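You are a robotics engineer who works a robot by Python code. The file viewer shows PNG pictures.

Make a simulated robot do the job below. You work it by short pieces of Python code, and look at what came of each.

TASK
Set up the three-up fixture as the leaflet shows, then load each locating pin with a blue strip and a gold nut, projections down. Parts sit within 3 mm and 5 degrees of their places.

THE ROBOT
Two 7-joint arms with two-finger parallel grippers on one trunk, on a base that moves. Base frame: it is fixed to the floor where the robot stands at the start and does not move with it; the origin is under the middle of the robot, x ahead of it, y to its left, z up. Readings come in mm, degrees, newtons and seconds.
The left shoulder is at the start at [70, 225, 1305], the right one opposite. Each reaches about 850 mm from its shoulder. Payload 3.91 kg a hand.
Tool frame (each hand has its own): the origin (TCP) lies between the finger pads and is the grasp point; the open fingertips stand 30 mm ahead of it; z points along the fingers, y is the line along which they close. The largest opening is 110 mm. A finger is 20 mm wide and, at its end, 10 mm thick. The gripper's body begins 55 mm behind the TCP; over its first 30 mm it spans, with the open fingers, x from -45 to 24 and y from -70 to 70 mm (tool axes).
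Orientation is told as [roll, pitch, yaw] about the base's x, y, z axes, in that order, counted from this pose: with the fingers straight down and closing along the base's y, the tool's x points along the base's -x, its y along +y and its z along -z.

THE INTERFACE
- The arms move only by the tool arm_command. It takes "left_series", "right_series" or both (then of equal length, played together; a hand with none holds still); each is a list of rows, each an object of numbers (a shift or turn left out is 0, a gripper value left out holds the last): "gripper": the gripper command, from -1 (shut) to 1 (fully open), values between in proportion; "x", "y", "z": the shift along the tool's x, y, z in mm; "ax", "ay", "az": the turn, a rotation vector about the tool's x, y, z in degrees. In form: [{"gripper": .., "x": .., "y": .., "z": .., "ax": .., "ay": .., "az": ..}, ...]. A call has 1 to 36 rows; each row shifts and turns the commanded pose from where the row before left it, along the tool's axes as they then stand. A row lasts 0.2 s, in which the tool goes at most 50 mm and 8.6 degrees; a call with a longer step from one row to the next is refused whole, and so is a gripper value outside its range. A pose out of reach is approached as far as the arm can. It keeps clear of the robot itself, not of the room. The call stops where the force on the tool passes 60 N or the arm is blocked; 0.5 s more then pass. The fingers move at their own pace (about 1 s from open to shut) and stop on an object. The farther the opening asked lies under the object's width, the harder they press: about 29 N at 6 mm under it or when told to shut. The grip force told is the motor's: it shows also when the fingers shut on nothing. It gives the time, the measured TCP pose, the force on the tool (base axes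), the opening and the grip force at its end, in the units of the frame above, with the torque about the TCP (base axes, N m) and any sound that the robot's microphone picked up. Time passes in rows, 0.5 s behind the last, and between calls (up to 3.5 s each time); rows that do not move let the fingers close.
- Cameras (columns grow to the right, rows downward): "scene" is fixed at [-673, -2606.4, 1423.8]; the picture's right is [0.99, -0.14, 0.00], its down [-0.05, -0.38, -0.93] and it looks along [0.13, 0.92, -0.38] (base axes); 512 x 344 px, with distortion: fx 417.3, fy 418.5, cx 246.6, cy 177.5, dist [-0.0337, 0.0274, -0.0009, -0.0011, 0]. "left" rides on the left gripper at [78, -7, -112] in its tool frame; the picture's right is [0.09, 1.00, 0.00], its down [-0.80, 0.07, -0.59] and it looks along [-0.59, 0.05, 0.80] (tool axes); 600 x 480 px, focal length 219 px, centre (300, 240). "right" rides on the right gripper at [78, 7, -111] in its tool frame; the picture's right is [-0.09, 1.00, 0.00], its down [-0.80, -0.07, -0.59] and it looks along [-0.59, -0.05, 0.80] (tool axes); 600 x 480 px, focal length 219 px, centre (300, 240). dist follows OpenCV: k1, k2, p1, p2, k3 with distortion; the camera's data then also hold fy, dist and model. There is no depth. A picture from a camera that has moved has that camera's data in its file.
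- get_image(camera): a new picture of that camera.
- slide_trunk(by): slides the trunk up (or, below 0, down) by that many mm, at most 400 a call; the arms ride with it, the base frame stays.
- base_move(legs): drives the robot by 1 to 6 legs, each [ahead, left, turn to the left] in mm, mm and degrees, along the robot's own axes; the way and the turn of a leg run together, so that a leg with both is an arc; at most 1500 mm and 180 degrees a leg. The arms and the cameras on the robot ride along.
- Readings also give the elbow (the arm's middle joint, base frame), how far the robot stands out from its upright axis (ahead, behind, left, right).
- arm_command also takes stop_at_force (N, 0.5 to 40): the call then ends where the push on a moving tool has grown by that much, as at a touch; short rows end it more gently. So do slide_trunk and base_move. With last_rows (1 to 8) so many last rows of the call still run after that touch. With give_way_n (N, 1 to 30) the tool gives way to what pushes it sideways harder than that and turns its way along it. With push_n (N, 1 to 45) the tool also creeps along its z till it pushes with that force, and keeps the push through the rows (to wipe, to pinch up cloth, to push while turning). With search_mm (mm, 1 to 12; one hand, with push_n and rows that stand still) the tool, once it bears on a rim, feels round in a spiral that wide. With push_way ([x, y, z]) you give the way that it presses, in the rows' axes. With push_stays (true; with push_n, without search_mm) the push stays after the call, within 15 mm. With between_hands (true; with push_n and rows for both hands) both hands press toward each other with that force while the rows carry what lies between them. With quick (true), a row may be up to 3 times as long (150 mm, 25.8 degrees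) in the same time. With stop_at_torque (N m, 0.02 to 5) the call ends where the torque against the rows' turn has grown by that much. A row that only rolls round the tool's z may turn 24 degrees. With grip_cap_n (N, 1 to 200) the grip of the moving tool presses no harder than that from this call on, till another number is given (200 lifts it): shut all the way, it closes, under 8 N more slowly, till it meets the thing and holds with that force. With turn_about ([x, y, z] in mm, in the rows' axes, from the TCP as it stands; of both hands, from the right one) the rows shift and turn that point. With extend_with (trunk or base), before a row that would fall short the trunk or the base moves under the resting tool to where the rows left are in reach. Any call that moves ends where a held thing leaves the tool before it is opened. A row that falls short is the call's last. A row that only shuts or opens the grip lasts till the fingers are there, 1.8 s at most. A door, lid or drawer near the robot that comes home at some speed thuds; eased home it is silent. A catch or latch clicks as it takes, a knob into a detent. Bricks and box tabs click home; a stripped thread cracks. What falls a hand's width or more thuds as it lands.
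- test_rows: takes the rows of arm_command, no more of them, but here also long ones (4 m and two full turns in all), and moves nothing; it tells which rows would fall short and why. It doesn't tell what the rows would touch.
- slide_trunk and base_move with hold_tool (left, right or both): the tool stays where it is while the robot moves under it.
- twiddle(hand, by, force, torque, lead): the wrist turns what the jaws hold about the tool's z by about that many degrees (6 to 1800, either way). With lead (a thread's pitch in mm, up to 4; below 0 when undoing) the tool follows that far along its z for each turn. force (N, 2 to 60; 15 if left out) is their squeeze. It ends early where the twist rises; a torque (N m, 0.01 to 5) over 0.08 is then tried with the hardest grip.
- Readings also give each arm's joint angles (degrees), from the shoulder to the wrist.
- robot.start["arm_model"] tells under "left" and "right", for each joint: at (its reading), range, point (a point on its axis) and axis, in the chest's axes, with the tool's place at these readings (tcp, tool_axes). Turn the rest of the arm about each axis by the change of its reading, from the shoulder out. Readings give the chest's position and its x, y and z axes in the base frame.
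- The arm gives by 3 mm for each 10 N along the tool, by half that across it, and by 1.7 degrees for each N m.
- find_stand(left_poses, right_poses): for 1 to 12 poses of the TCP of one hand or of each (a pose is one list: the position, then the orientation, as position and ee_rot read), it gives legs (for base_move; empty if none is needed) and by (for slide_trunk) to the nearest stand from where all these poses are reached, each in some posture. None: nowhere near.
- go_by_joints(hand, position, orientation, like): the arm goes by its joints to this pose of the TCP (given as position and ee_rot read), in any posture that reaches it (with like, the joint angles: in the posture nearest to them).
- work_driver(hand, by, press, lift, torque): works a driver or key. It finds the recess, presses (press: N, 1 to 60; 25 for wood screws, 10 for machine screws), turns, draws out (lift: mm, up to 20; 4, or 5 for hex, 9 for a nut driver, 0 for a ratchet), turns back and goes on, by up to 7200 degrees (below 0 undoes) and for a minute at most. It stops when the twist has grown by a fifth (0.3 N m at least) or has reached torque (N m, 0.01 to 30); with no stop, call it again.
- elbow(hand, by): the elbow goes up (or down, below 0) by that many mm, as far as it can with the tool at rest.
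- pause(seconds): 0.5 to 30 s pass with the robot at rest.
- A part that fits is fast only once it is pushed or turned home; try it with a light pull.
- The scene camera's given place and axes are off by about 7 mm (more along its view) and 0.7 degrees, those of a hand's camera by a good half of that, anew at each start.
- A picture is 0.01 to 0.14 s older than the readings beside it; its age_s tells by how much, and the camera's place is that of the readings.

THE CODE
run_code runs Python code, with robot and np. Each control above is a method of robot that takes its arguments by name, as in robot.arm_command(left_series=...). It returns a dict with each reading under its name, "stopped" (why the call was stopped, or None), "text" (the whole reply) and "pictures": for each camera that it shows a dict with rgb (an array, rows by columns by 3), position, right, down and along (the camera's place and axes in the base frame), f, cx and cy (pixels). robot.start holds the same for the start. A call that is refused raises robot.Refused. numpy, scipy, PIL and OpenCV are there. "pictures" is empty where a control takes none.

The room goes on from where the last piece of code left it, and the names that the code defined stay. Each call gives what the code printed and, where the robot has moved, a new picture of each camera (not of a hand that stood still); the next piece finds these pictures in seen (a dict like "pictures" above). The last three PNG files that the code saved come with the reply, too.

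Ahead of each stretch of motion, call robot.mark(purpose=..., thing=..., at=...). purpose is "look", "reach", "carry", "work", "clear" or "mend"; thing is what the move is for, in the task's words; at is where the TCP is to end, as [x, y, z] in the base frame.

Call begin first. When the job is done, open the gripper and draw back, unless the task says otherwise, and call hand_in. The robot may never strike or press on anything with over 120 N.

Request:
begin()

```text
The code runs in /workdir/runs/start0.
clock: 0.0
left_position: [582.4, 195.2, 1210.8]
left_ee_rot: [0.0, 0.0, 0.0]
left_force: [-0.4, -0.3, 0.6]
left_ft_torque: [0.04, 0.01, 0.03]
left_gripper_width: 110.1
left_grip_force: 0.1
left_joint angles: [127.5, 20.4, -126.5, 69.3, -83.7, 39.6, 129.8]
left_elbow: [301.2, 315.9, 1468.4]
right_position: [381.5, -226.3, 1140.3]
right_ee_rot: [-0.1, 0.1, 0.1]
right_force: [0.1, -0.6, 0.0]
right_ft_torque: [0.0, -0.03, 0.01]
right_gripper_width: 110.2
right_grip_force: 0.2
right_joint angles: [-27.2, 133.9, 38.1, 129.4, -65.2, 29.7, 160.8]
right_elbow: [184.4, -432.2, 1489.9]
trunk travel left (down, up): [-800.0, 140.0]
robot x, y, heading: [0.0, -1.1, 0.1]
stands out: [634.0, 265.0, 395.0, 510.0]
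chest position: [5.1, -1.8, 1305.3]
chest axes: [[1.0, 0.0, -0.0041], [0.0, 1.0, 0.0005], [0.0041, -0.0005, 1.0]]
at 0 s; pictures: scene, right, left
```

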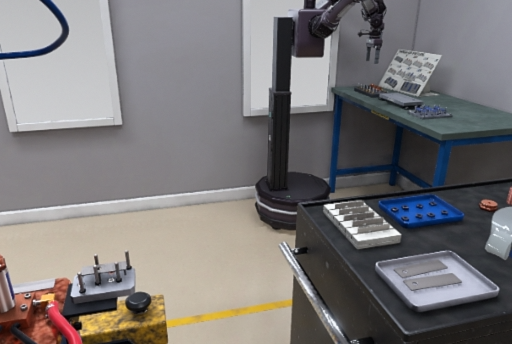

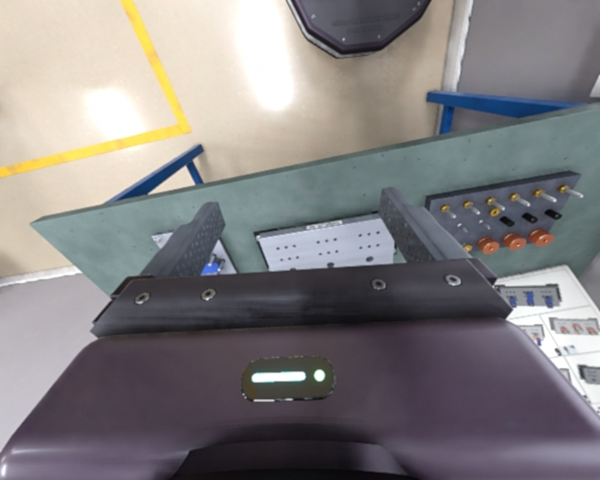

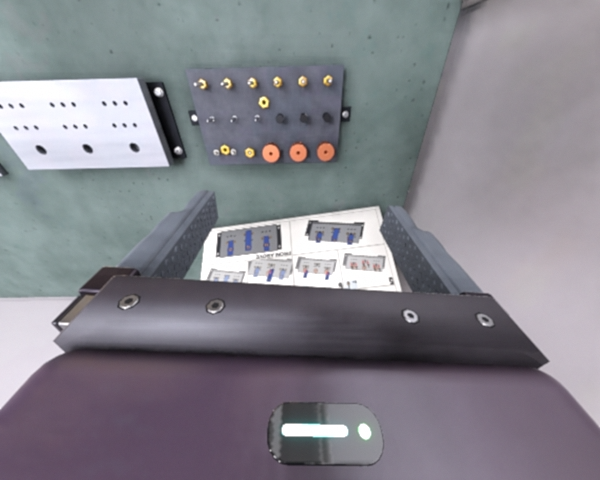

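```python
import cv2, numpy as np
from PIL import Image
print(robot.start.keys())
for k,v in robot.start['pictures'].items():
    print(k,{a:b for a,b in v.items() if a!='rgb'})
print(robot.start['text'])
print(robot.start['arm_model'])
def save(name,rgb,box=None,s=3):
    im=Image.fromarray(np.asarray(rgb).astype(np.uint8))
    if box: im=im.crop(box)
    im=im.resize((int(im.width*s),int(im.height*s)),Image.BICUBIC)
    im.save(name)
P=robot.start['pictures']
save('a.png',P['scene']['rgb'],(320,20,512,160),6)
save('b.png',P['left']['rgb'],(160,40,420,300),5)
save('c.png',P['right']['rgb'],(130,140,600,400),3)
```

```text
dict_keys(['stopped', 'text', 'clock', 'left_position', 'left_ee_rot', 'left_force', 'left_ft_torque', 'left_gripper_width', 'left_grip_force', 'left_joint angles', 'left_elbow', 'right_position', 'right_ee_rot', 'right_force', 'right_ft_torque', 'right_gripper_width', 'right_grip_force', 'right_joint angles', 'right_elbow', 'trunk travel left (down, up)', 'robot x, y, heading', 'stands out', 'chest position', 'chest axes', 'pictures', 'arm_model'])
scene {'position': array([ -673. , -2606.4,  1423.8]), 'right': array([ 0.9906, -0.1371,  0.    ]), 'down': array([-0.0521, -0.3764, -0.925 ]), 'along': array([ 0.1268,  0.9163, -0.3799]), 'f': 417.3, 'cx': 246.6, 'cy': 177.5, 'fy': 418.5, 'dist': array([-0.0337,  0.0274, -0.0009, -0.0011,  0.    ]), 'model': 'radial', 'age_s': 0.03}
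right {'position': array([ 303.5, -219.9, 1252.4]), 'right': array([ 0.0876,  0.9962, -0.0017]), 'down': array([ 0.8021, -0.0696,  0.5931]), 'along': array([ 0.5907, -0.0533, -0.8051]), 'f': 218.8, 'cx': 300.0, 'cy': 240.0, 'age_s': 0.041}
left {'position': array([ 502.7,  189.8, 1319.3]), 'right': array([-0.0883,  0.9961,  0.    ]), 'down': array([0.7997, 0.0709, 0.5962]), 'along': array([ 0.5939,  0.0527, -0.8028]), 'f': 218.8, 'cx': 300.0, 'cy': 240.0, 'age_s': 0.054}
clock: 0.0
left_position: [582.4, 195.2, 1210.8]
left_ee_rot: [0.0, 0.0, 0.0]
left_force: [-0.4, -0.3, 0.6]
left_ft_torque: [0.04, 0.01, 0.03]
left_gripper_width: 110.1
left_grip_force: 0.1
left_joint angles: [127.5, 20.4, -126.5, 69.3, -83.7, 39.6, 129.8]
left_elbow: [301.2, 315.9, 1468.4]
right_position: [381.5, -226.3, 1140.3]
right_ee_rot: [-0.1, 0.1, 0.1]
right_force: [0.1, -0.6, 0.0]
right_ft_torque: [0.0, -0.03, 0.01]
right_gripper_width: 110.2
right_grip_force: 0.2
right_joint angles: [-27.2, 133.9, 38.1, 129.4, -65.2, 29.7, 160.8]
right_elbow: [184.4, -432.2, 1489.9]
trunk travel left (down, up): [-800.0, 140.0]
robot x, y, heading: [0.0, -1.1, 0.1]
stands out: [634.0, 265.0, 395.0, 510.0]
chest position: [5.1, -1.8, 1305.3]
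chest axes: [[1.0, 0.0, -0.0041], [0.0, 1.0, 0.0005], [0.0041, -0.0005, 1.0]]
{'left': {'at': [127.48, 20.39, -126.48, 69.35, -83.69, 39.63, 129.77], 'range': [[-66.0, 170.0], [-23.0, 147.0], [-147.0, 147.0], [2.0, 144.0], [-84.0, 84.0], [-115.0, 115.0], [-172.0, 172.0]], 'point': [[64.6, 155.6, 0.4], [64.6, 225.6, 0.4], [131.4, 257.0, 52.0], [298.8, 315.1, 166.4], [539.2, 161.0, 157.2], [570.3, 197.7, 99.7], [570.8, 197.7, 44.7]], 'axis': [[0.0, -1.0, 0.0005], [-0.6118, 0.0004, 0.791], [-0.7415, -0.3486, -0.5733], [0.328, 0.557, -0.763], [-0.4874, -0.5921, -0.6418], [-0.7683, 0.6401, -0.007], [-0.0087, 0.0006, 1.0]], 'slides': [False, False, False, False, False, False, False], 'tcp': [571.9, 197.6, -90.3], 'tool_axes': [[-1.0, 0.0005, -0.0087], [0.0005, 1.0, -0.0006], [0.0087, -0.0006, -1.0]]}, 'right': {'at': [-27.25, 133.93, 38.11, 129.4, -65.17, 29.72, 160.84], 'range': [[-66.0, 170.0], [-23.0, 147.0], [-147.0, 147.0], [2.0, 144.0], [-84.0, 84.0], [-115.0, 115.0], [-172.0, 172.0]], 'point': [[64.6, -154.4, 0.5], [64.6, -224.4, 0.6], [93.0, -289.2, 56.2], [177.2, -431.8, 186.9], [335.4, -213.0, 93.5], [371.0, -225.3, 28.6], [371.3, -225.4, -26.4]], 'axis': [[0.0, -1.0, 0.0005], [-0.8909, 0.0002, 0.4542], [0.3151, -0.7199, 0.6184], [-0.2925, 0.5462, 0.7849], [0.8166, -0.2845, 0.5022], [0.3288, 0.9444, 0.0003], [0.0071, -0.0021, -1.0]], 'slides': [False, False, False, False, False, False, False], 'tcp': [372.3, -225.7, -161.4], 'tool_axes': [[-1.0, 0.0006, -0.0071], [0.0006, 1.0, -0.0021], [0.0071, -0.0021, -1.0]]}}
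at 0 s; pictures: a.png, b.png, c.png
```

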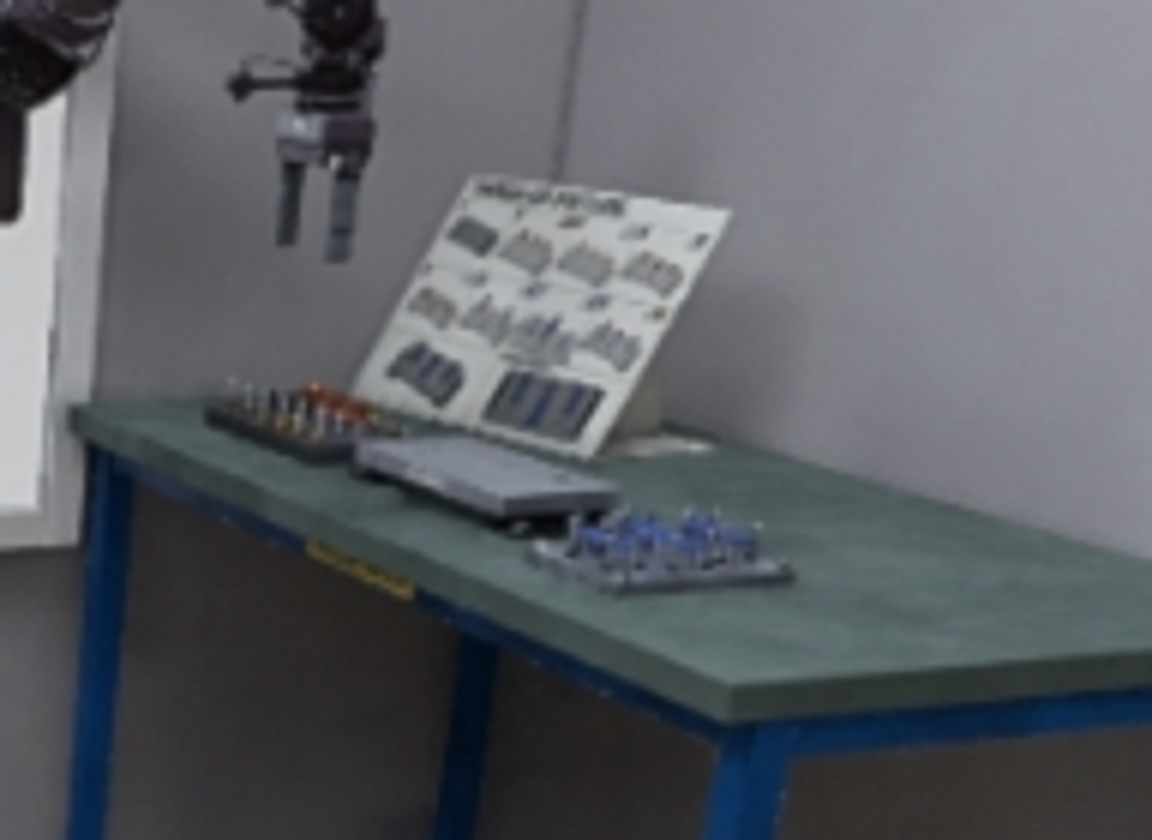

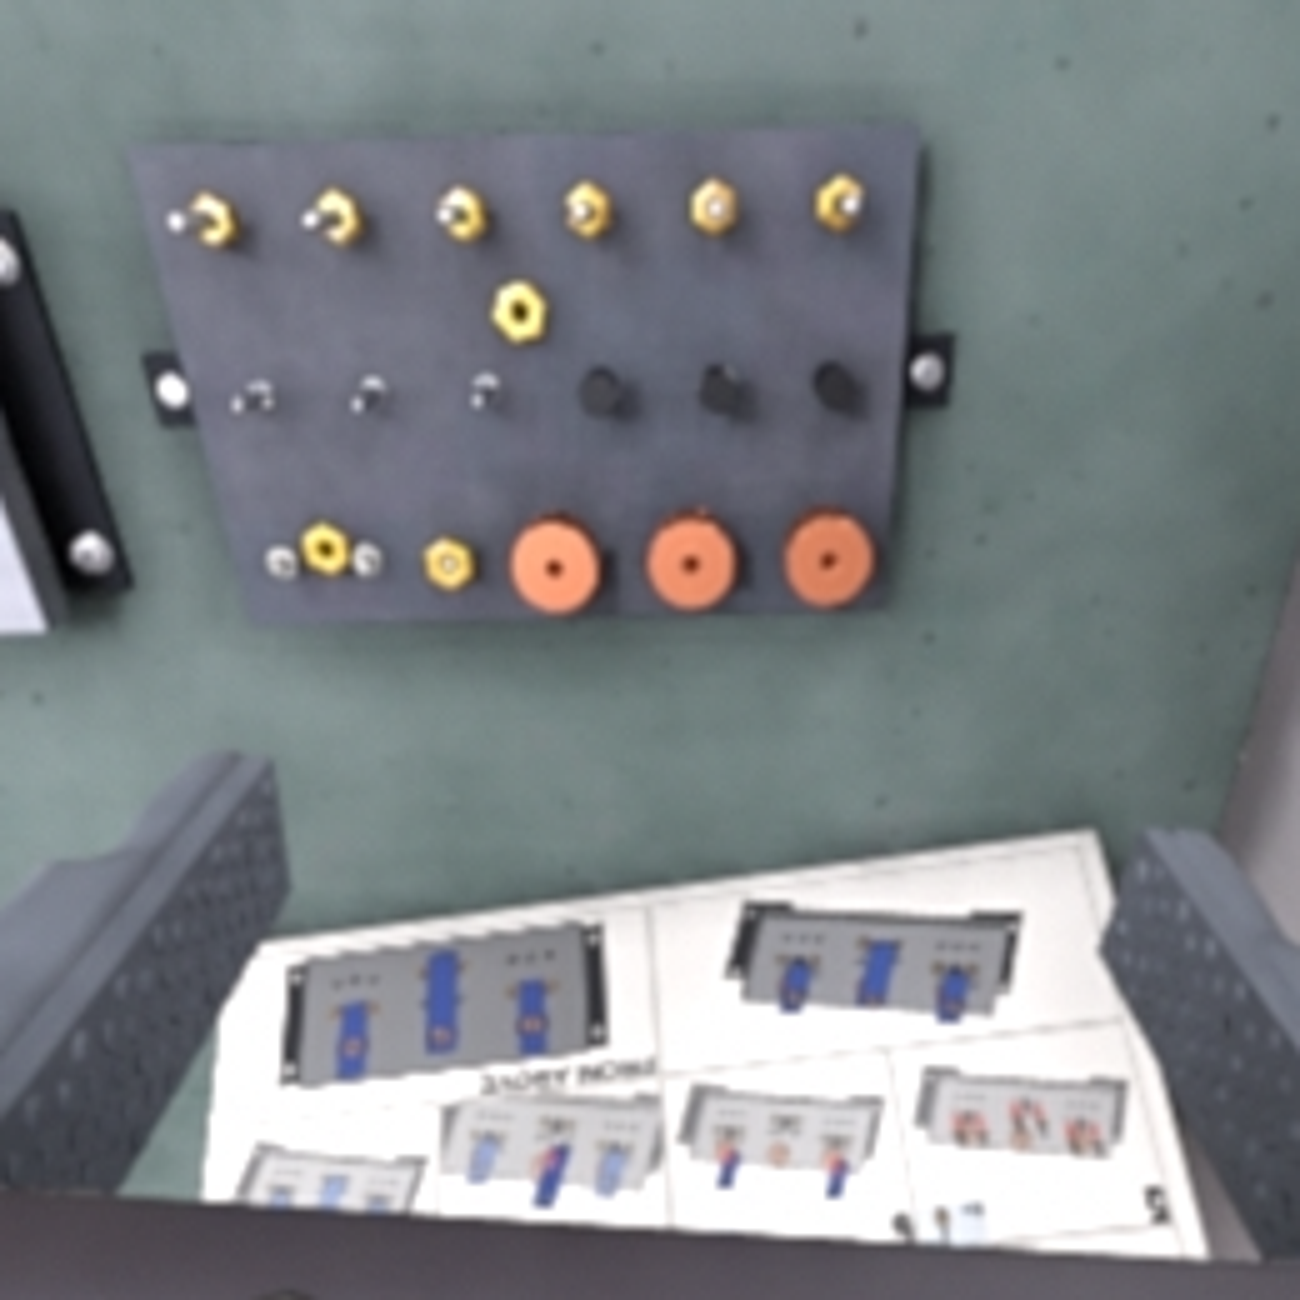

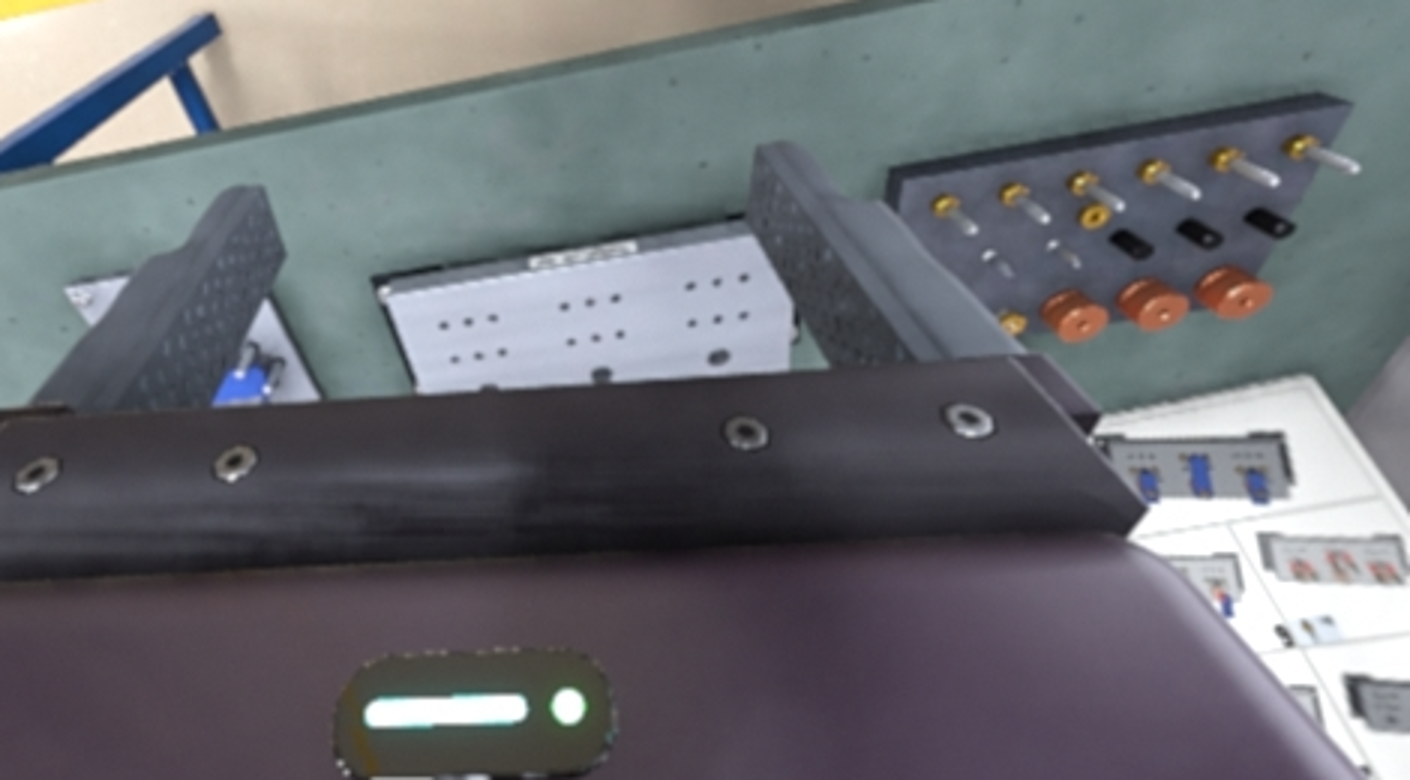

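```python
from scipy.spatial.transform import Rotation as Rot
def ray(c,u,v):
    if 'dist' in c:
        K=np.array([[c['f'],0,c['cx']],[0,c['fy'],c['cy']],[0,0,1]])
        x,y=cv2.undistortPoints(np.array([[[u,v]]],float),K,np.array(c['dist']))[0,0]
    else:
        x=(u-c['cx'])/c['f']; y=(v-c['cy'])/c['f']
    d=x*np.array(c['right'])+y*np.array(c['down'])+np.array(c['along'])
    return np.array(c['position'],float), d/np.linalg.norm(d)
def proj(c,p):
    q=np.asarray(p,float)-np.array(c['position'])
    z=q@np.array(c['along']); x=q@np.array(c['right'])/z; y=q@np.array(c['down'])/z
    if 'dist' in c:
        k1,k2,p1,p2,k3=c['dist']; r2=x*x+y*y; g=1+k1*r2+k2*r2*r2
        x,y=x*g+2*p1*x*y+p2*(r2+2*x*x), y*g+p1*(r2+2*y*y)+2*p2*x*y
        return np.stack([c['cx']+c['f']*x,c['cy']+c['fy']*y],-1)
    return np.stack([c['cx']+c['f']*x,c['cy']+c['f']*y],-1)
def tri(*obs):
    A=np.zeros((3,3));b=np.zeros(3);rs=[]
    for c,u,v in obs:
        o,d=ray(c,u,v);M=np.eye(3)-np.outer(d,d);A+=M;b+=M@o;rs.append((o,M))
    p=np.linalg.solve(A,b)
    return p.round(1),[round(float(np.linalg.norm(M@(p-o))),1) for o,M in rs]
def onz(c,u,v,z):
    o,d=ray(c,u,v); return o+d*(z-o[2])/d[2]
L0,R0,S0=P['left'],P['right'],P['scene']
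lb=lambda x,y:(L0,160+x/5-.5,40+y/5-.5)
rc=lambda x,y:(R0,130+x/3-.5,140+y/3-.5)
sa=lambda x,y:(S0,320+x/6-.5,20+y/6-.5)
print('disc3',tri(lb(828,560),rc(1245,301)))
print('disc2',tri(lb(691,565),rc(1163,312)))
print('disc1',tri(lb(554,568),rc(1084,324)))
print('rack corner',tri(lb(920,125),rc(1352,103)))
print('rack corner',tri(lb(128,148),rc(902,180)))
print('pin top 6',tri(lb(851,204),rc(1353,166)))
print('pin top 1',tri(lb(177,221),rc(971,229)))
print('big hole',tri((L0,134.5,147),rc(719,357)))
print('big hole',tri((L0,87.5,148.5),rc(602,374)))
print('leaflet BL',tri(lb(1095,830),rc(1310,376)),tri(lb(1095,830),sa(345,400)))
print('leaflet BR',tri(lb(262,942),sa(594,458)))
for n,p in dict(TL=(470,175),TR=(735,210),BR=(594,458)).items(): print(n,ray(*sa(*p)))
```

```text
disc3 (array([607.1, 246.1, 897.2]), [0.9, 0.9])
disc2 (array([612.8, 196.1, 897.2]), [1.5, 1.5])
disc1 (array([617.9, 145.8, 898.6]), [1.6, 1.6])
rack corner (array([480.1, 257.2, 873.8]), [0.0, 0.0])
rack corner (array([507.4,   6.6, 876.2]), [0.9, 0.9])
pin top 6 (array([501.6, 235. , 910.6]), [0.6, 0.6])
pin top 1 (array([523.3,  33. , 913.7]), [0.9, 0.9])
big hole (array([ 628.8, -100.3,  897.4]), [2.3, 2.3])
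big hole (array([ 637.8, -184.5,  898.9]), [3.2, 3.2])
leaflet BL (array([726.8, 396.2, 856.2]), [1.1, 1.1]) (array([729. , 389.4, 867.1]), [6.2, 6.2])
leaflet BR (array([838.4, -10.2, 863.7]), [14.4, 14.4])
TL (array([ -673. , -2606.4,  1423.8]), array([ 0.45507942,  0.88645148, -0.08430006]))
TR (array([ -673. , -2606.4,  1423.8]), array([ 0.53302529,  0.84101828, -0.0925867 ]))
BR (array([ -673. , -2606.4,  1423.8]), array([ 0.49801502,  0.848214  , -0.18031652]))
at 0 s; pictures: none, as the robot has not moved
```

```python
BL=onz(*lb(1095,830),857);BR=onz(*lb(262,942),857);print(BL,BR,np.linalg.norm(BL-BR))
print(proj(S0,BL),proj(S0,BR),sa(345,400)[1:],sa(594,458)[1:])
e=(BR-BL)/np.linalg.norm(BR-BL)
# top corners: on scene rays, perpendicular to bottom edge
for n,p,b in (('TL',(470,175),BL),('TR',(735,210),BR)):
    o,d=ray(*sa(*p)); t=((b-o)@e)/(d@e); q=o+t*d; print(n,q,q-b,np.linalg.norm(q-b))
for n,p in dict(a=(250,622),b=(885,610)).items(): print(onz(*lb(*p),875))
print('plate',onz(L0,138,77.5,897),onz(L0,170,166,897),onz(*rc(383,293),897))
print('tray',onz(*rc(66,288),870),onz(*rc(255,380),890))
print('bench',onz(R0,31,222,857),onz(R0,599,103,857))
print('scene tray', onz(*sa(625,590),860),onz(*sa(792,575),860),onz(*sa(530,550),860))
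save('a.png',P['scene']['rgb'],(370,40,450,105),14)
save('b.png',P['left']['rgb'],(0,40,200,200),6)
```

```text
[727.52022451 395.42919997 857.        ] [826.41496047  -5.0727042  857.        ] 412.531143125655
[375.48331476  87.5183788 ] [414.33544844  97.94752011] (377.0, 86.16666666666667) (418.5, 95.83333333333333)
TL [ 888.45639758  435.1686873  1134.55188192] [160.93617308  39.73948732 277.55188192] 323.28737342740635
TR [1003.37838431   38.62434416 1132.61243804] [176.96342384  43.69704836 275.61243804] 330.4356237117418
[657.64433482  20.92003652 875.        ]
[630.41687105 274.32971638 875.        ]
plate [524.85614596 -60.22931654 897.        ] [660.74012294 -46.95093148 897.        ] [ 549.85263559 -328.13212913  897.        ]
tray [ 544.68291342 -560.99646798  870.        ] [ 625.82505597 -442.67738062  890.        ]
bench [ 497.07524561 -810.50819205  857.        ] [373.32976447 233.47663526 857.        ]
scene tray [ 597.83620617 -528.32212936  860.        ] [ 785.66462112 -495.49573831  860.        ] [ 587.95248474 -369.26196831  860.        ]
at 0 s; pictures: a.png, b.png
```

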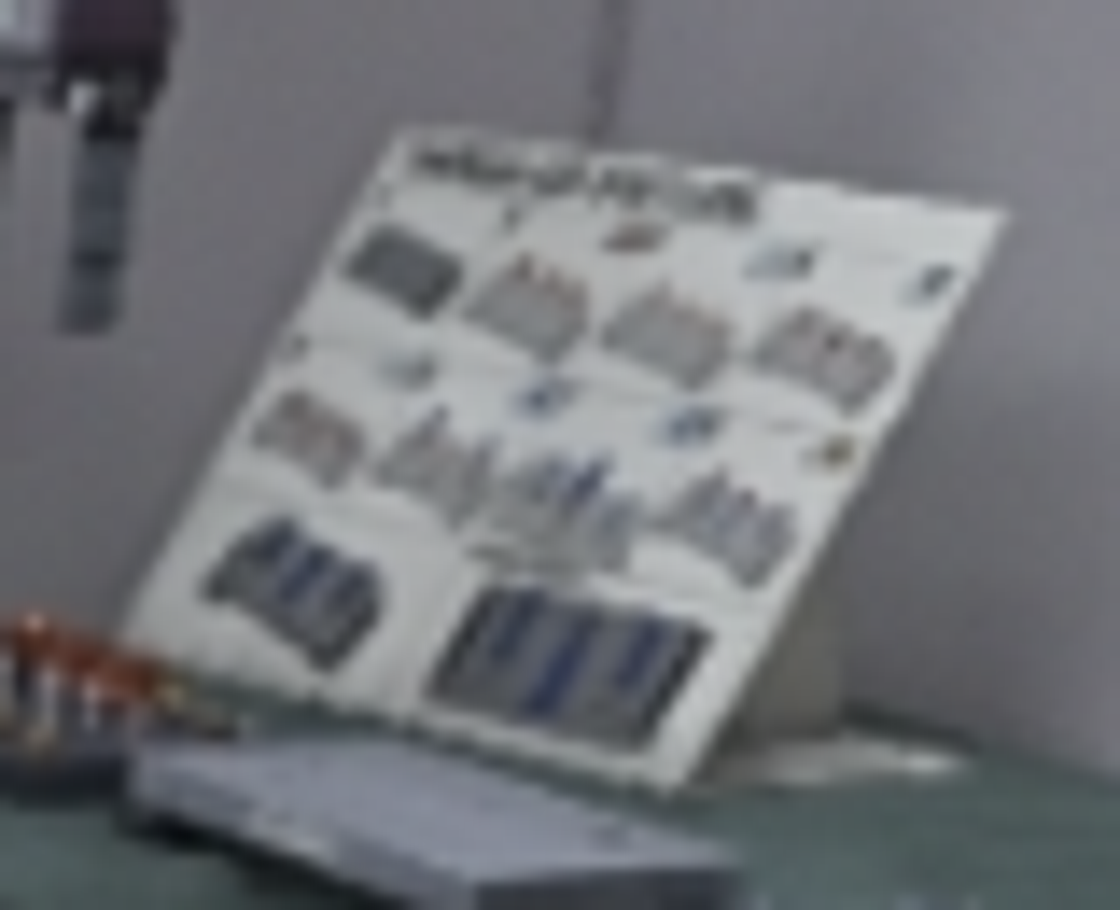

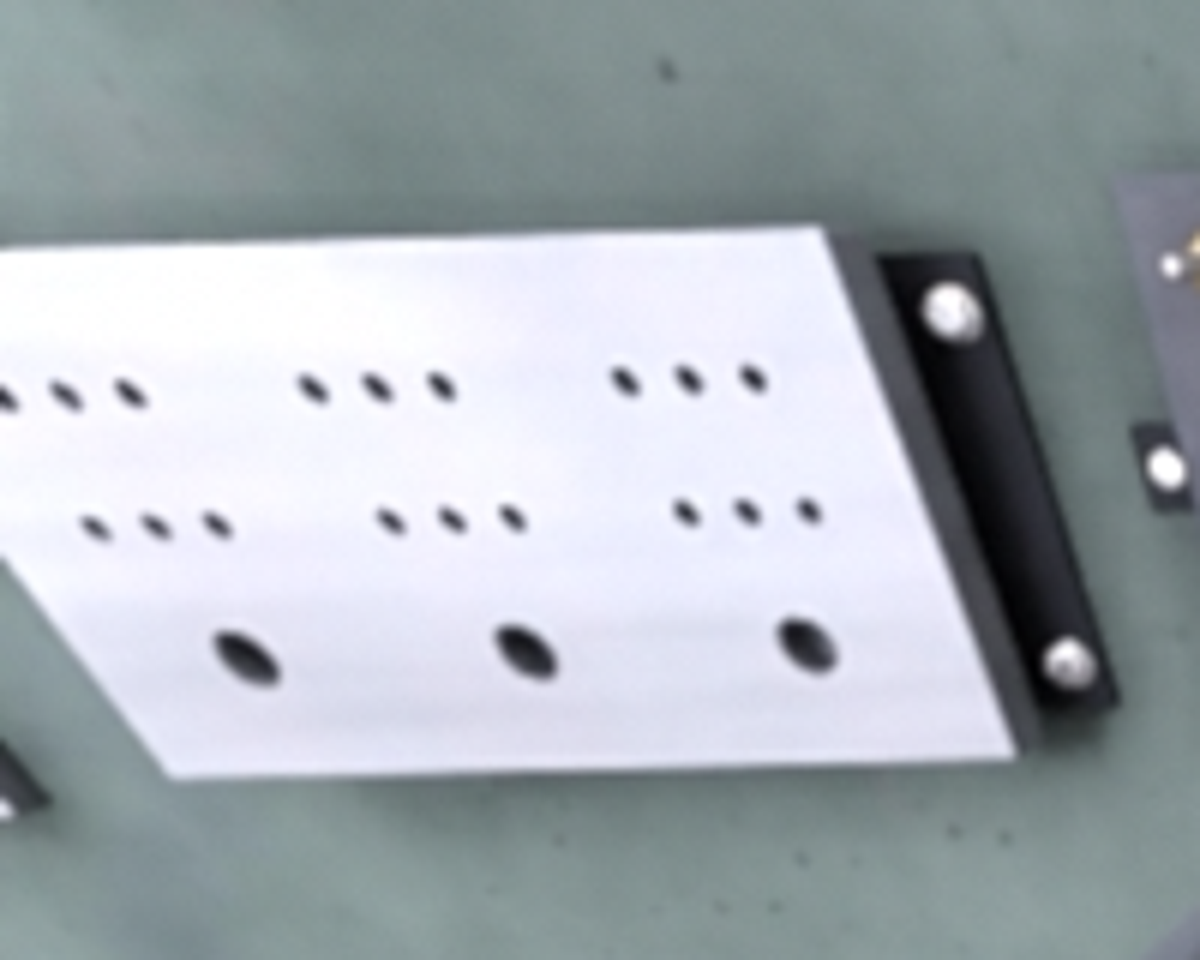

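```python
from scipy.optimize import least_squares
AM=robot.start['arm_model']
R00=np.array([[-1,0,0],[0,1,0],[0,0,-1]],float)
def rpy2R(rpy): return Rot.from_euler('xyz',rpy,degrees=True).as_matrix()@R00
def R2rpy(R): return Rot.from_matrix(R@R00.T).as_euler('xyz',degrees=True)
def fk(hand,q):
    m=AM[hand]; R=np.eye(3); t=np.zeros(3); el=None
    for i in range(7):
        a=np.array(m['axis'][i]); a=a/np.linalg.norm(a); p=np.array(m['point'][i])
        if i==3: el=R@p+t
        th=np.radians(q[i]-m['at'][i]); K=np.array([[0,-a[2],a[1]],[a[2],0,-a[0]],[-a[1],a[0],0]])
        Ri=np.eye(3)+np.sin(th)*K+(1-np.cos(th))*K@K
        t=R@(p-Ri@p)+t; R=R@Ri
    return R@np.array(m['tcp'])+t, R@np.array(m['tool_axes']).T, el
def ik(hand,p,R,chest,head,q0=None,w=0.3):
    m=AM[hand]; rg=np.array(m['range']); Rc=Rot.from_euler('z',head,degrees=True).as_matrix()
    pl=Rc.T@(np.array(p)-chest); Rl=Rc.T@R
    q0=np.array(m['at'] if q0 is None else q0,float); mid=rg.mean(1); half=(rg[:,1]-rg[:,0])/2
    def f(q):
        a,b,_=fk(hand,q)
        return np.r_[a-pl,Rot.from_matrix(b@Rl.T).as_rotvec()*300,w*((q-mid)/half)**4]
    s=least_squares(f,np.clip(q0,rg[:,0]+.1,rg[:,1]-.1),bounds=(rg[:,0],rg[:,1]))
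    return s.x,np.linalg.norm(s.fun[:6]),np.min(np.minimum(s.x-rg[:,0],rg[:,1]-s.x))
Lp=[(500,235,900),(607,246,890),(523,33,900),(630,50,890),(629,-100,910),(647,-270,910),(570,-275,910)]
for st in [(150,-150,1305),(150,-150,1200),(150,-200,1200),(120,-180,1150),(150,-200,1100)]:
    print(st)
    for yaw in (6,-84,96):
        out=[]
        for p in Lp:
            q,e,mg=ik('left',p,rpy2R([0,0,yaw]),np.array(st),6); out.append(f'{e:.0f}/{mg:.0f}')
        print('  L',yaw,out)
    for yaw in (6,-84,96):
        out=[]
        for p in [(620,-430,890),(700,-530,890),(600,-100,930),(610,-270,930)]:
            q,e,mg=ik('right',p,rpy2R([0,0,yaw]),np.array(st),6); out.append(f'{e:.0f}/{mg:.0f}')
        print('  R',yaw,out)
```

```text
(150, -150, 1305)
  L 6 ['0/17', '0/18', '0/14', '0/17', '0/13', '19/0', '0/2']
  L -84 ['0/17', '0/19', '0/19', '0/20', '0/19', '19/0', '0/1']
  L 96 ['75/0', '50/0', '0/8', '0/11', '94/0', '22/0', '0/2']
  R 6 ['0/0', '16/0', '137/0', '30/0']
  R -84 ['69/0', '11/0', '0/5', '0/3']
  R 96 ['0/0', '16/0', '137/0', '30/0']
(150, -150, 1200)
  L 6 ['0/7', '0/12', '0/4', '0/15', '0/6', '11/0', '2/0']
  L -84 ['0/7', '0/13', '0/18', '0/18', '0/20', '12/0', '0/2']
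  L 96 ['136/0', '113/0', '211/0', '122/0', '117/0', '25/0', '178/0']
  R 6 ['0/15', '0/9', '99/0', '0/2']
  R -84 ['135/0', '107/0', '347/0', '247/0']
  R 96 ['0/16', '0/10', '99/0', '0/1']
(150, -200, 1200)
  L 6 ['0/5', '0/12', '0/13', '0/15', '0/9', '0/7', '8/0']
  L -84 ['0/5', '0/12', '0/16', '0/17', '0/20', '0/6', '0/11']
  L 96 ['112/0', '85/0', '237/0', '121/0', '125/0', '0/1', '161/0']
  R 6 ['0/10', '0/8', '137/0', '17/0']
  R -84 ['145/0', '84/0', '378/0', '274/0']
  R 96 ['0/11', '0/8', '136/0', '17/0']
(120, -180, 1150)
  L 6 ['0/4', '0/10', '0/10', '0/14', '0/10', '7/0', '0/0']
  L -84 ['0/4', '0/11', '0/16', '0/16', '0/19', '7/0', '0/6']
  L 96 ['138/0', '92/0', '235/0', '105/0', '105/0', '98/0', '154/0']
  R 6 ['0/12', '0/9', '118/0', '3/0']
  R -84 ['167/0', '97/0', '349/0', '245/0']
  R 96 ['0/12', '0/9', '118/0', '3/0']
(150, -200, 1100)
  L 6 ['7/0', '0/6', '0/10', '0/13', '0/7', '0/5', '18/0']
  L -84 ['7/0', '0/6', '0/13', '0/15', '0/20', '0/6', '0/12']
  L 96 ['134/0', '99/0', '244/0', '180/0', '235/0', '116/0', '312/0']
  R 6 ['0/13', '0/11', '122/0', '3/0']
  R -84 ['184/0', '99/0', '363/0', '266/0']
  R 96 ['0/12', '0/11', '122/0', '3/0']
at 0 s; pictures: none, as the robot has not moved
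```

```python
robot.mark(purpose="reach",thing="three-up fixture",at=[748,86,1211])
r=robot.base_move(legs=[[182,-180,6]])
print(r['text'])
```

```text
clock: 2.4
left_position: [750.8, 80.3, 1208.4]
left_ee_rot: [0.0, 0.1, 5.9]
left_force: [-0.7, -0.5, -0.3]
left_ft_torque: [0.03, 0.0, 0.01]
left_gripper_width: 110.1
left_grip_force: 0.1
left_joint angles: [127.3, 20.2, -126.6, 69.1, -83.7, 39.7, 129.6]
left_elbow: [465.9, 168.7, 1468.5]
right_position: [594.0, -360.4, 1140.5]
right_ee_rot: [0.0, 0.2, 5.9]
right_force: [0.2, -0.1, -0.7]
right_ft_torque: [0.04, 0.0, 0.03]
right_gripper_width: 110.2
right_grip_force: 0.1
right_joint angles: [-27.3, 134.0, 38.1, 129.3, -65.2, 29.8, 160.8]
right_elbow: [416.8, -584.9, 1488.8]
trunk travel left (down, up): [-800.0, 140.0]
robot x, y, heading: [188.8, -174.8, 5.6]
stands out: [636.0, 265.0, 393.0, 512.0]
chest position: [196.5, -175.2, 1305.1]
chest axes: [[0.9948, 0.1016, -0.0054], [-0.1015, 0.9948, 0.0013], [0.0055, -0.0008, 1.0]]
at 2 s; pictures: scene, right, left
```

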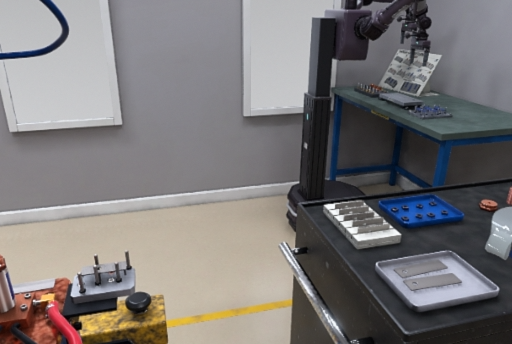

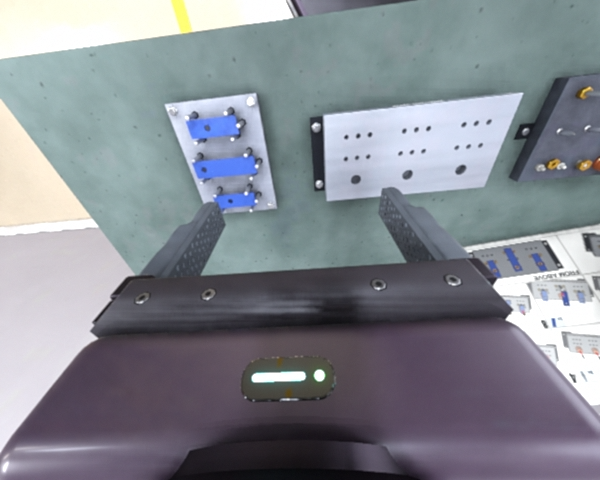

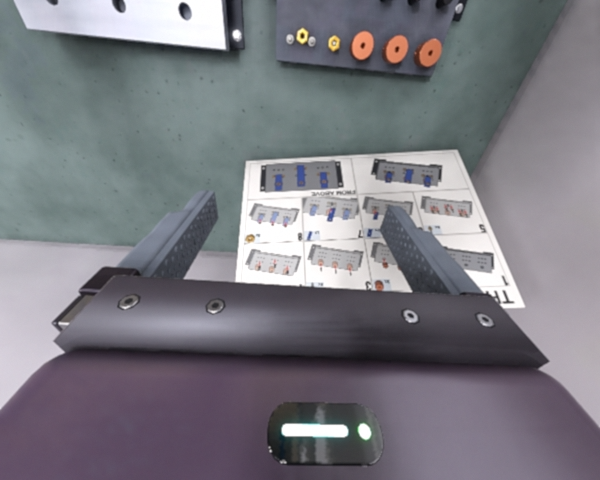

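```python
L1,R1,S1=seen['left'],seen['right'],seen['scene']
state=r
def zoom(name,c,box,s=5,rot=False,grid=0):
    rgb=c['rgb'] if isinstance(c,dict) else c
    x0,y0,x1,y1=[int(v) for v in box]
    im=Image.fromarray(np.asarray(rgb).astype(np.uint8)).crop((x0,y0,x1,y1)).resize(((x1-x0)*s,(y1-y0)*s),Image.BICUBIC)
    if rot: im=im.rotate(180)
    im.save(name)
zoom('a.png',L1,(230,140,530,310),5,True)
zoom('b.png',R1,(155,85,295,225),8)
zoom('c.png',L1,(260,0,480,90),7)
print(tri(lb(1095,830),(L1,457.5,150.5)), tri(lb(262,942),(L1,246.5,160.5)))
```

```text
(array([727.1, 395.5, 861.2]), [2.1, 2.1]) (array([836.9, -16.1, 838.7]), [4.1, 4.1])
at 2 s; pictures: a.png, b.png, c.png
```

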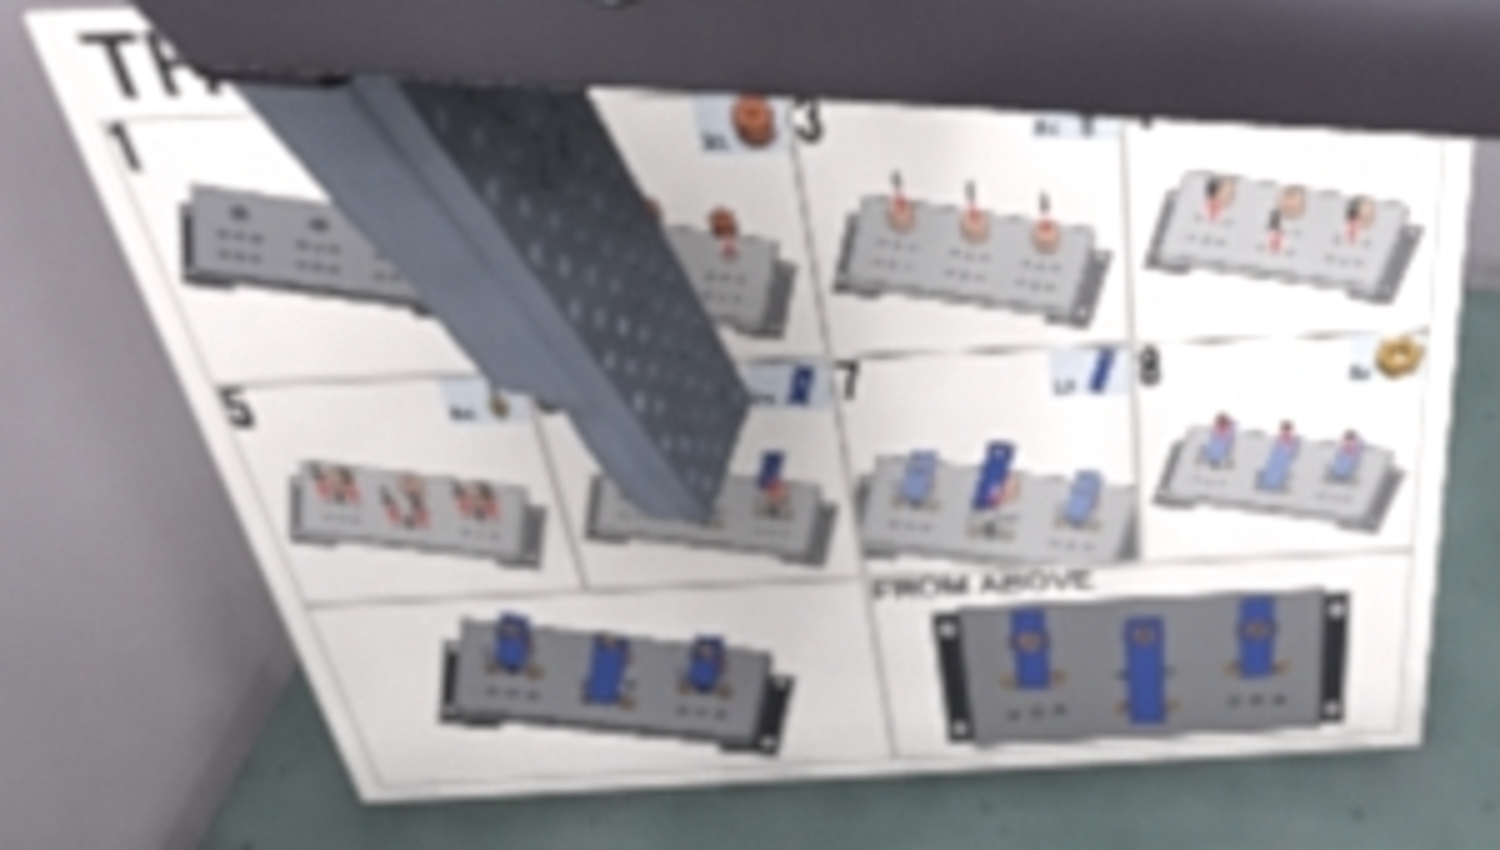

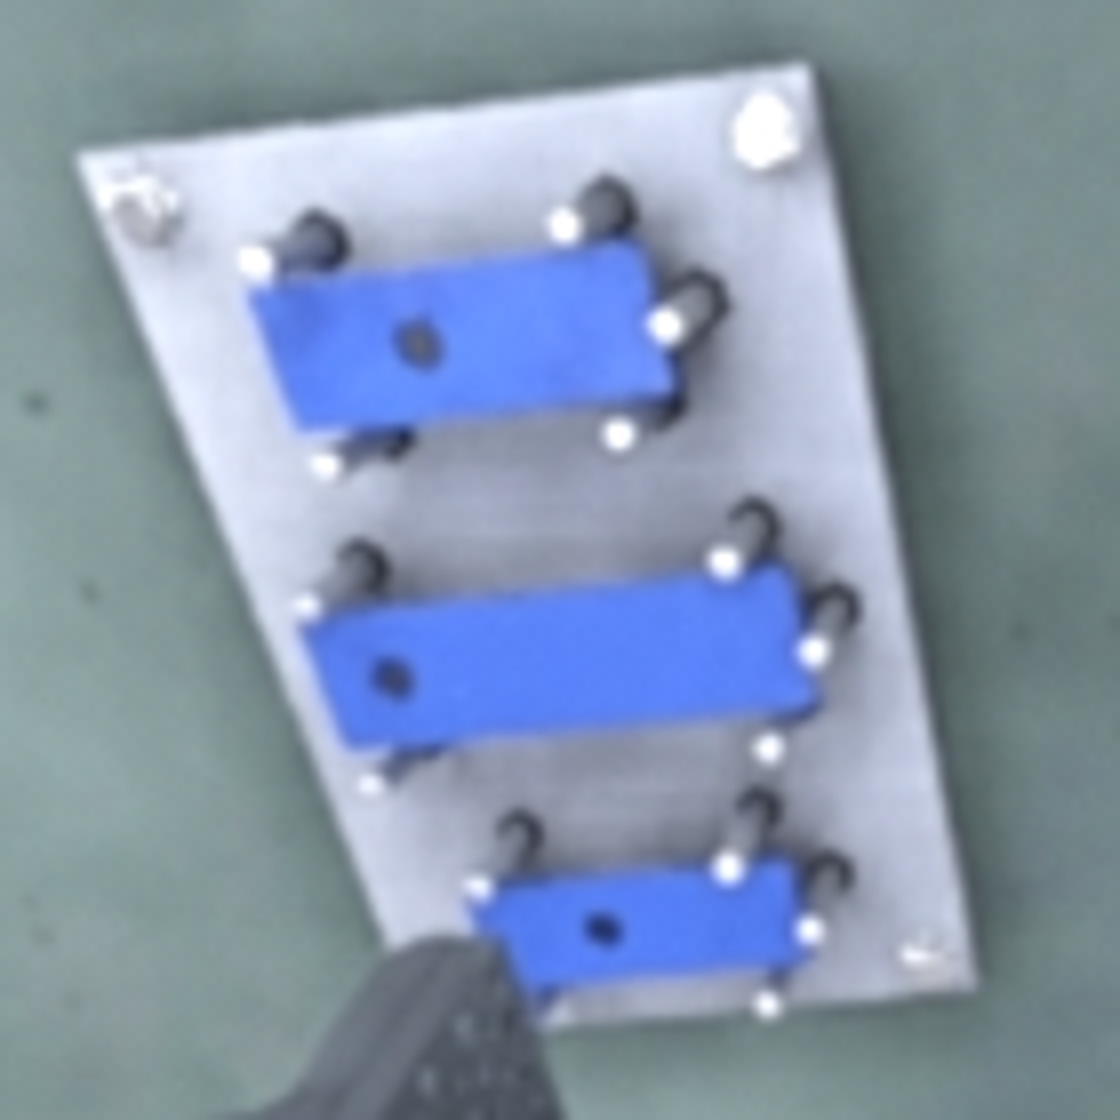

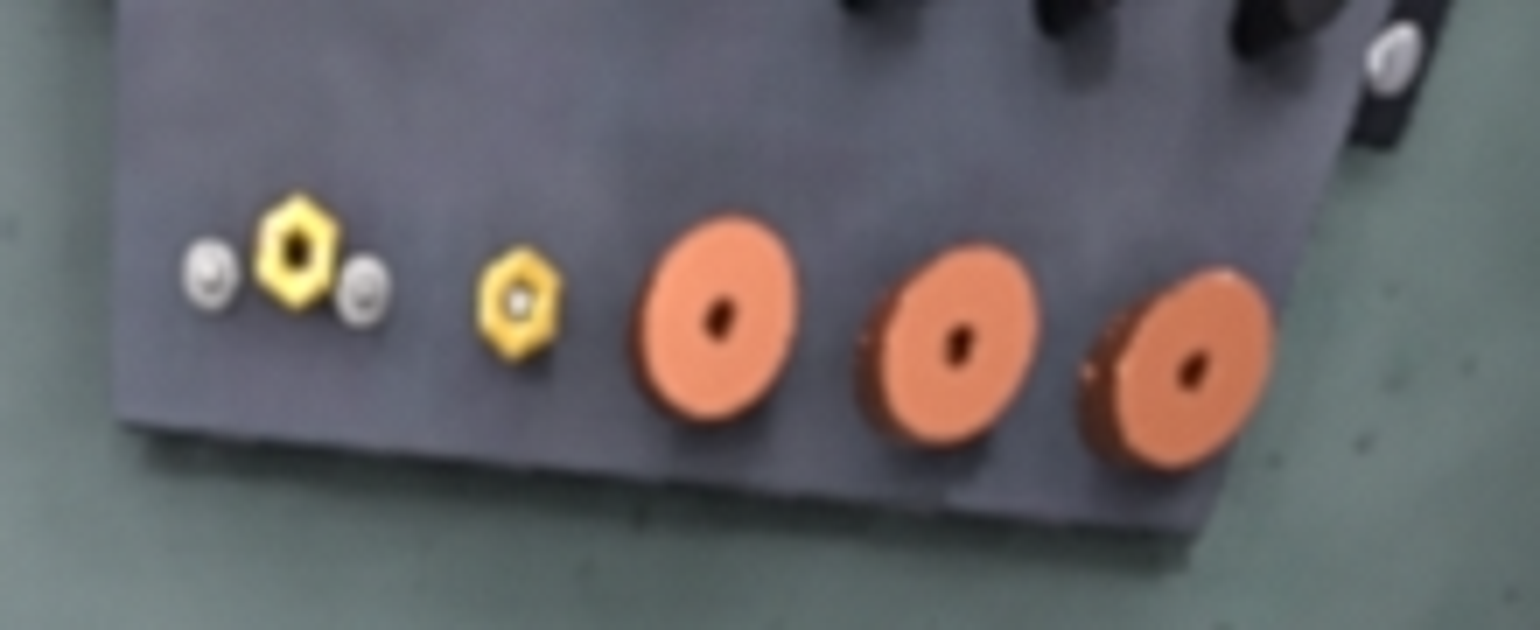

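```python
# fit leaflet: origin BL, yaw, tilt, W,H
obsL=[(L0,lb(1095,830)[1:],(0,0)),(L1,(457.5,150.5),(0,0)),(L1,(246,160.5),(1,0)),(L1,(525,307.5),(0,1)),
      (S0,sa(470,175)[1:],(0,1)),(S0,sa(735,210)[1:],(1,1)),(S0,sa(594,458)[1:],(1,0))]
def leaf(x):
    o=x[:3];yw,tl=np.radians(x[3:5]);e=np.array([np.sin(yw),-np.cos(yw),0]);f=np.array([np.cos(yw),np.sin(yw),0])
    u=f*np.cos(tl)+np.array([0,0,1])*np.sin(tl);return o,e,u
def res(x):
    o,e,u=leaf(x);return np.concatenate([(proj(c,o+e*x[5]*a+u*x[6]*b)-np.array(p))*(0.3 if 'dist' in c else 1) for c,p,(a,b) in obsL]+[[(x[2]-858)*.5]])
s=least_squares(res,[727,395,857,14,59,412,320]);print(s.x,s.fun.round(1));LF=s.x
o,e,u=leaf(LF);n=np.cross(e,u);print(n)
def pose(st,hand): return np.array(st[hand+'_position'],float),rpy2R(st[hand+'_ee_rot'])
p,R=pose(state,'left')
for nm,c,h in(('left',L1,'left'),('right',R1,'right')):
    pp,RR=pose(state,h);print(nm,RR.T@(c['position']-pp),(RR.T@np.array([c['right'],c['down'],c['along']]).T).T.round(4))
CAMT={}
for h,c in (('left',L1),('right',R1)):
    pp,RR=pose(state,h);CAMT[h]=(RR.T@(c['position']-pp),RR.T@np.array([c['right'],c['down'],c['along']]).T)
def camat(h,p,R):
    t,A=CAMT[h];B=R@A;return dict(position=p+R@t,right=B[:,0],down=B[:,1],along=B[:,2],f=218.8,cx=300.,cy=240.)
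Rr=rpy2R([0,-28,10])
cp=o+e*LF[5]*.5+u*LF[6]*.92+n*225
pr=cp-Rr@CAMT['left'][0];print(cp,pr,Rr[:,2])
c=camat('left',pr,Rr)
print(proj(c,[o+e*LF[5]*a+u*LF[6]*b for a,b in[(0,0),(1,0),(0,.3),(1,.3),(0,.88),(1,.88),(0,1),(1,1)]]).round())
for t in [(0,60,30),(0,-60,30),(-45,70,-55),(-45,-70,-55),(-60,0,-150)]:
    q=pr+Rr@np.array(t);print(t,q.round(),round((q-o)@n),round((q-o)@u))
```

```text
[727.89354667 397.42251913 858.42223263  13.64943198  60.6169043
 426.65317084 305.08275884] [ 1.   0.5 -0.8 -0.6 -0.1  0.1 -0.   0.1 -0.6  0.4 -0.8  0.5 -0.9  0.7
  0.2]
[-0.8467495  -0.20562371  0.49064669]
left [  77.06132305   -6.432576   -110.46567094] [[ 0.0862  0.9962 -0.0018]
 [-0.8019  0.0682 -0.5935]
 [-0.591   0.0526  0.8049]]
right [  79.58120063    6.0728515  -110.4228825 ] [[-0.0891  0.996   0.002 ]
 [-0.8008 -0.0705 -0.5948]
 [-0.5922 -0.0545  0.8039]]
[ 721.53934429  176.35296816 1213.38730741] [ 838.50236531  203.50851337 1152.03000893] [ 0.46233923  0.08152288 -0.88294759]
[[541. -64.]
 [ 89. -80.]
 [530.  39.]
 [ 91.  23.]
 [512. 222.]
 [ 95. 206.]
 [508. 258.]
 [ 95. 241.]]
(0, 60, 30) [ 842.  265. 1126.] 62 272
(0, -60, 30) [ 863.  147. 1126.] 68 268
(-45, 70, -55) [ 840.  275. 1222.] 108 356
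(-45, -70, -55) [ 864.  137. 1222.] 116 351
(-60, 0, -150) [ 821.  200. 1313.] 184 418
at 2 s; pictures: none, as the robot has not moved
```

```python
from scipy.spatial.transform import Slerp
def rows_from(p0,R0_,poses,grips=None):
    rows=[];p,R=np.array(p0,float),R0_
    for i,(q,Q) in enumerate(poses):
        d=R.T@(np.array(q)-p);a=Rot.from_matrix(R.T@Q).as_rotvec(degrees=True)
        row=dict(x=float(d[0]),y=float(d[1]),z=float(d[2]),ax=float(a[0]),ay=float(a[1]),az=float(a[2]))
        if grips is not None and grips[i] is not None: row['gripper']=float(grips[i])
        rows.append(row);p,R=np.array(q,float),Q
    return rows
def plan(p0,R0_,wps,v=40,w=7,blend=25,nmin=2):
    """smooth path through waypoints [(p,R)], corners rounded, eased at both ends"""
    ps=[np.array(p0,float)]+[np.array(a,float) for a,b in wps];Rs=[R0_]+[b for a,b in wps]
    seg=[max(np.linalg.norm(ps[i+1]-ps[i]),np.degrees(Rot.from_matrix(Rs[i].T@Rs[i+1]).magnitude())*v/w,1e-3) for i in range(len(wps))]
    S=np.r_[0,np.cumsum(seg)];sl=Slerp(S,Rot.from_matrix(np.array(Rs)));ps=np.array(ps)
    lin=lambda s:np.array([np.interp(s,S,ps[:,k]) for k in range(3)])
    def at(s):
        for i in range(1,len(S)-1):
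            b=min(blend,seg[i-1]*.45,seg[i]*.45)
            if abs(s-S[i])<b:
                t=(s-S[i]+b)/(2*b);return (1-t)**2*lin(S[i]-b)+2*t*(1-t)*ps[i]+t*t*lin(S[i]+b)
        return lin(s)
    n=max(nmin,int(np.ceil(S[-1]/v+1.3)))
    wt=np.minimum(1,np.minimum((np.arange(n)+1)/2.2,(n-np.arange(n))/2.6))
    while S[-1]*wt.max()/wt.sum()>v:
        n+=1;wt=np.minimum(1,np.minimum((np.arange(n)+1)/2.2,(n-np.arange(n))/2.6))
    ss=np.minimum(np.cumsum(wt)/wt.sum()*S[-1],S[-1])
    return [(at(s),sl(s).as_matrix()) for s in ss]
def g_of(wd): return float(np.clip(wd/55-1,-1,1))
LOG=[]
def brief(r,h):
    print('t',r['clock'],h,'p',r[h+'_position'],'rpy',r[h+'_ee_rot'],'F',r[h+'_force'],'T',r[h+'_ft_torque'],'w',r[h+'_gripper_width'],'gf',r[h+'_grip_force'],'q',r[h+'_joint angles'],'stopped',r['stopped'])
    std=('clock','left_','right_','trunk travel','robot x','stands out','chest ')
    ex=[l for l in r['text'].split('\n') if l and not l.startswith(std)]
    if ex: print('  >>',' | '.join(ex))
def cmd(h,rows,**kw):
    global state
    r=robot.arm_command(**{h+'_series':rows},**kw);state=r;LOG.append((h,rows,kw,{k:v for k,v in r.items() if k!='pictures'}));brief(r,h);return r
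def go(h,wps,width=None,v=40,w=7,blend=25,test=False,gi=0,**kw):
    p,R=pose(state,h);ps=plan(p,R,wps,v,w,blend)
    gr=[None]*len(ps)
    if width is not None: gr[min(gi,len(ps)-1)]=g_of(width)
    rows=rows_from(p,R,ps,gr)
    if test: print(len(rows),robot.test_rows(**{h+'_series':rows})['text']);return
    return cmd(h,rows,**kw)
cp=o+e*LF[5]*.5+u*LF[6]*.92+n*213
pr=cp-Rr@CAMT['left'][0]
p,R=pose(state,'left');rows=rows_from(p,R,plan(p,R,[(pr,Rr)]))
t=robot.test_rows(left_series=rows);print(t)
```

```text
{'stopped': None, 'text': 'every row is in reach', 'every row is in reach': '', 'pictures': {}}
at 2 s; pictures: scene
```

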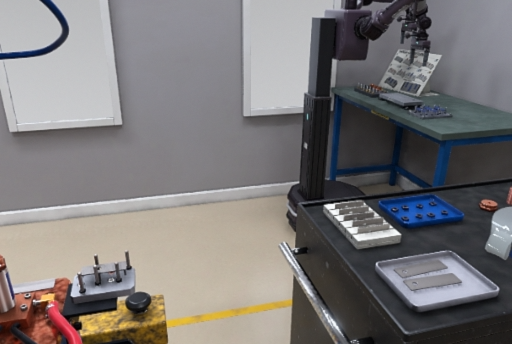

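```python
robot.mark(purpose="look",thing="leaflet",at=pr.round().tolist())
r=go('left',[(pr,Rr)])
print(pr)
L2=robot.get_image(camera='left')['pictures']['left']
def rectify(c,o,e,u,W,H,s):
    a,b=np.meshgrid(np.arange(0,W,1/s),H-np.arange(0,H,1/s))
    uv=proj(c,o+a[...,None]*e+b[...,None]*u).astype(np.float32)
    return cv2.remap(np.asarray(c['rgb']).astype(np.uint8),uv[...,0],uv[...,1],cv2.INTER_CUBIC)
Image.fromarray(rectify(L2,o-10*e,e,u,LF[5]+20,LF[6]+10,3.5)).save('a.png')
```

```text
t 4.7 left p [845.2, 208.1, 1150.9] rpy [0.0, -27.9, 10.1] F [0.6, -0.1, 0.5] T [0.01, 0.02, -0.01] w 110.1 gf 0.1 q [118.1, 38.2, -124.8, 71.6, -57.8, 8.8, 130.0] stopped None
  >> left joints allow a turn about the tool's z of: [310.0, -50.0]
[ 848.66335928  205.97599794 1146.14224861]
at 5 s; pictures: scene, left, a.png
```

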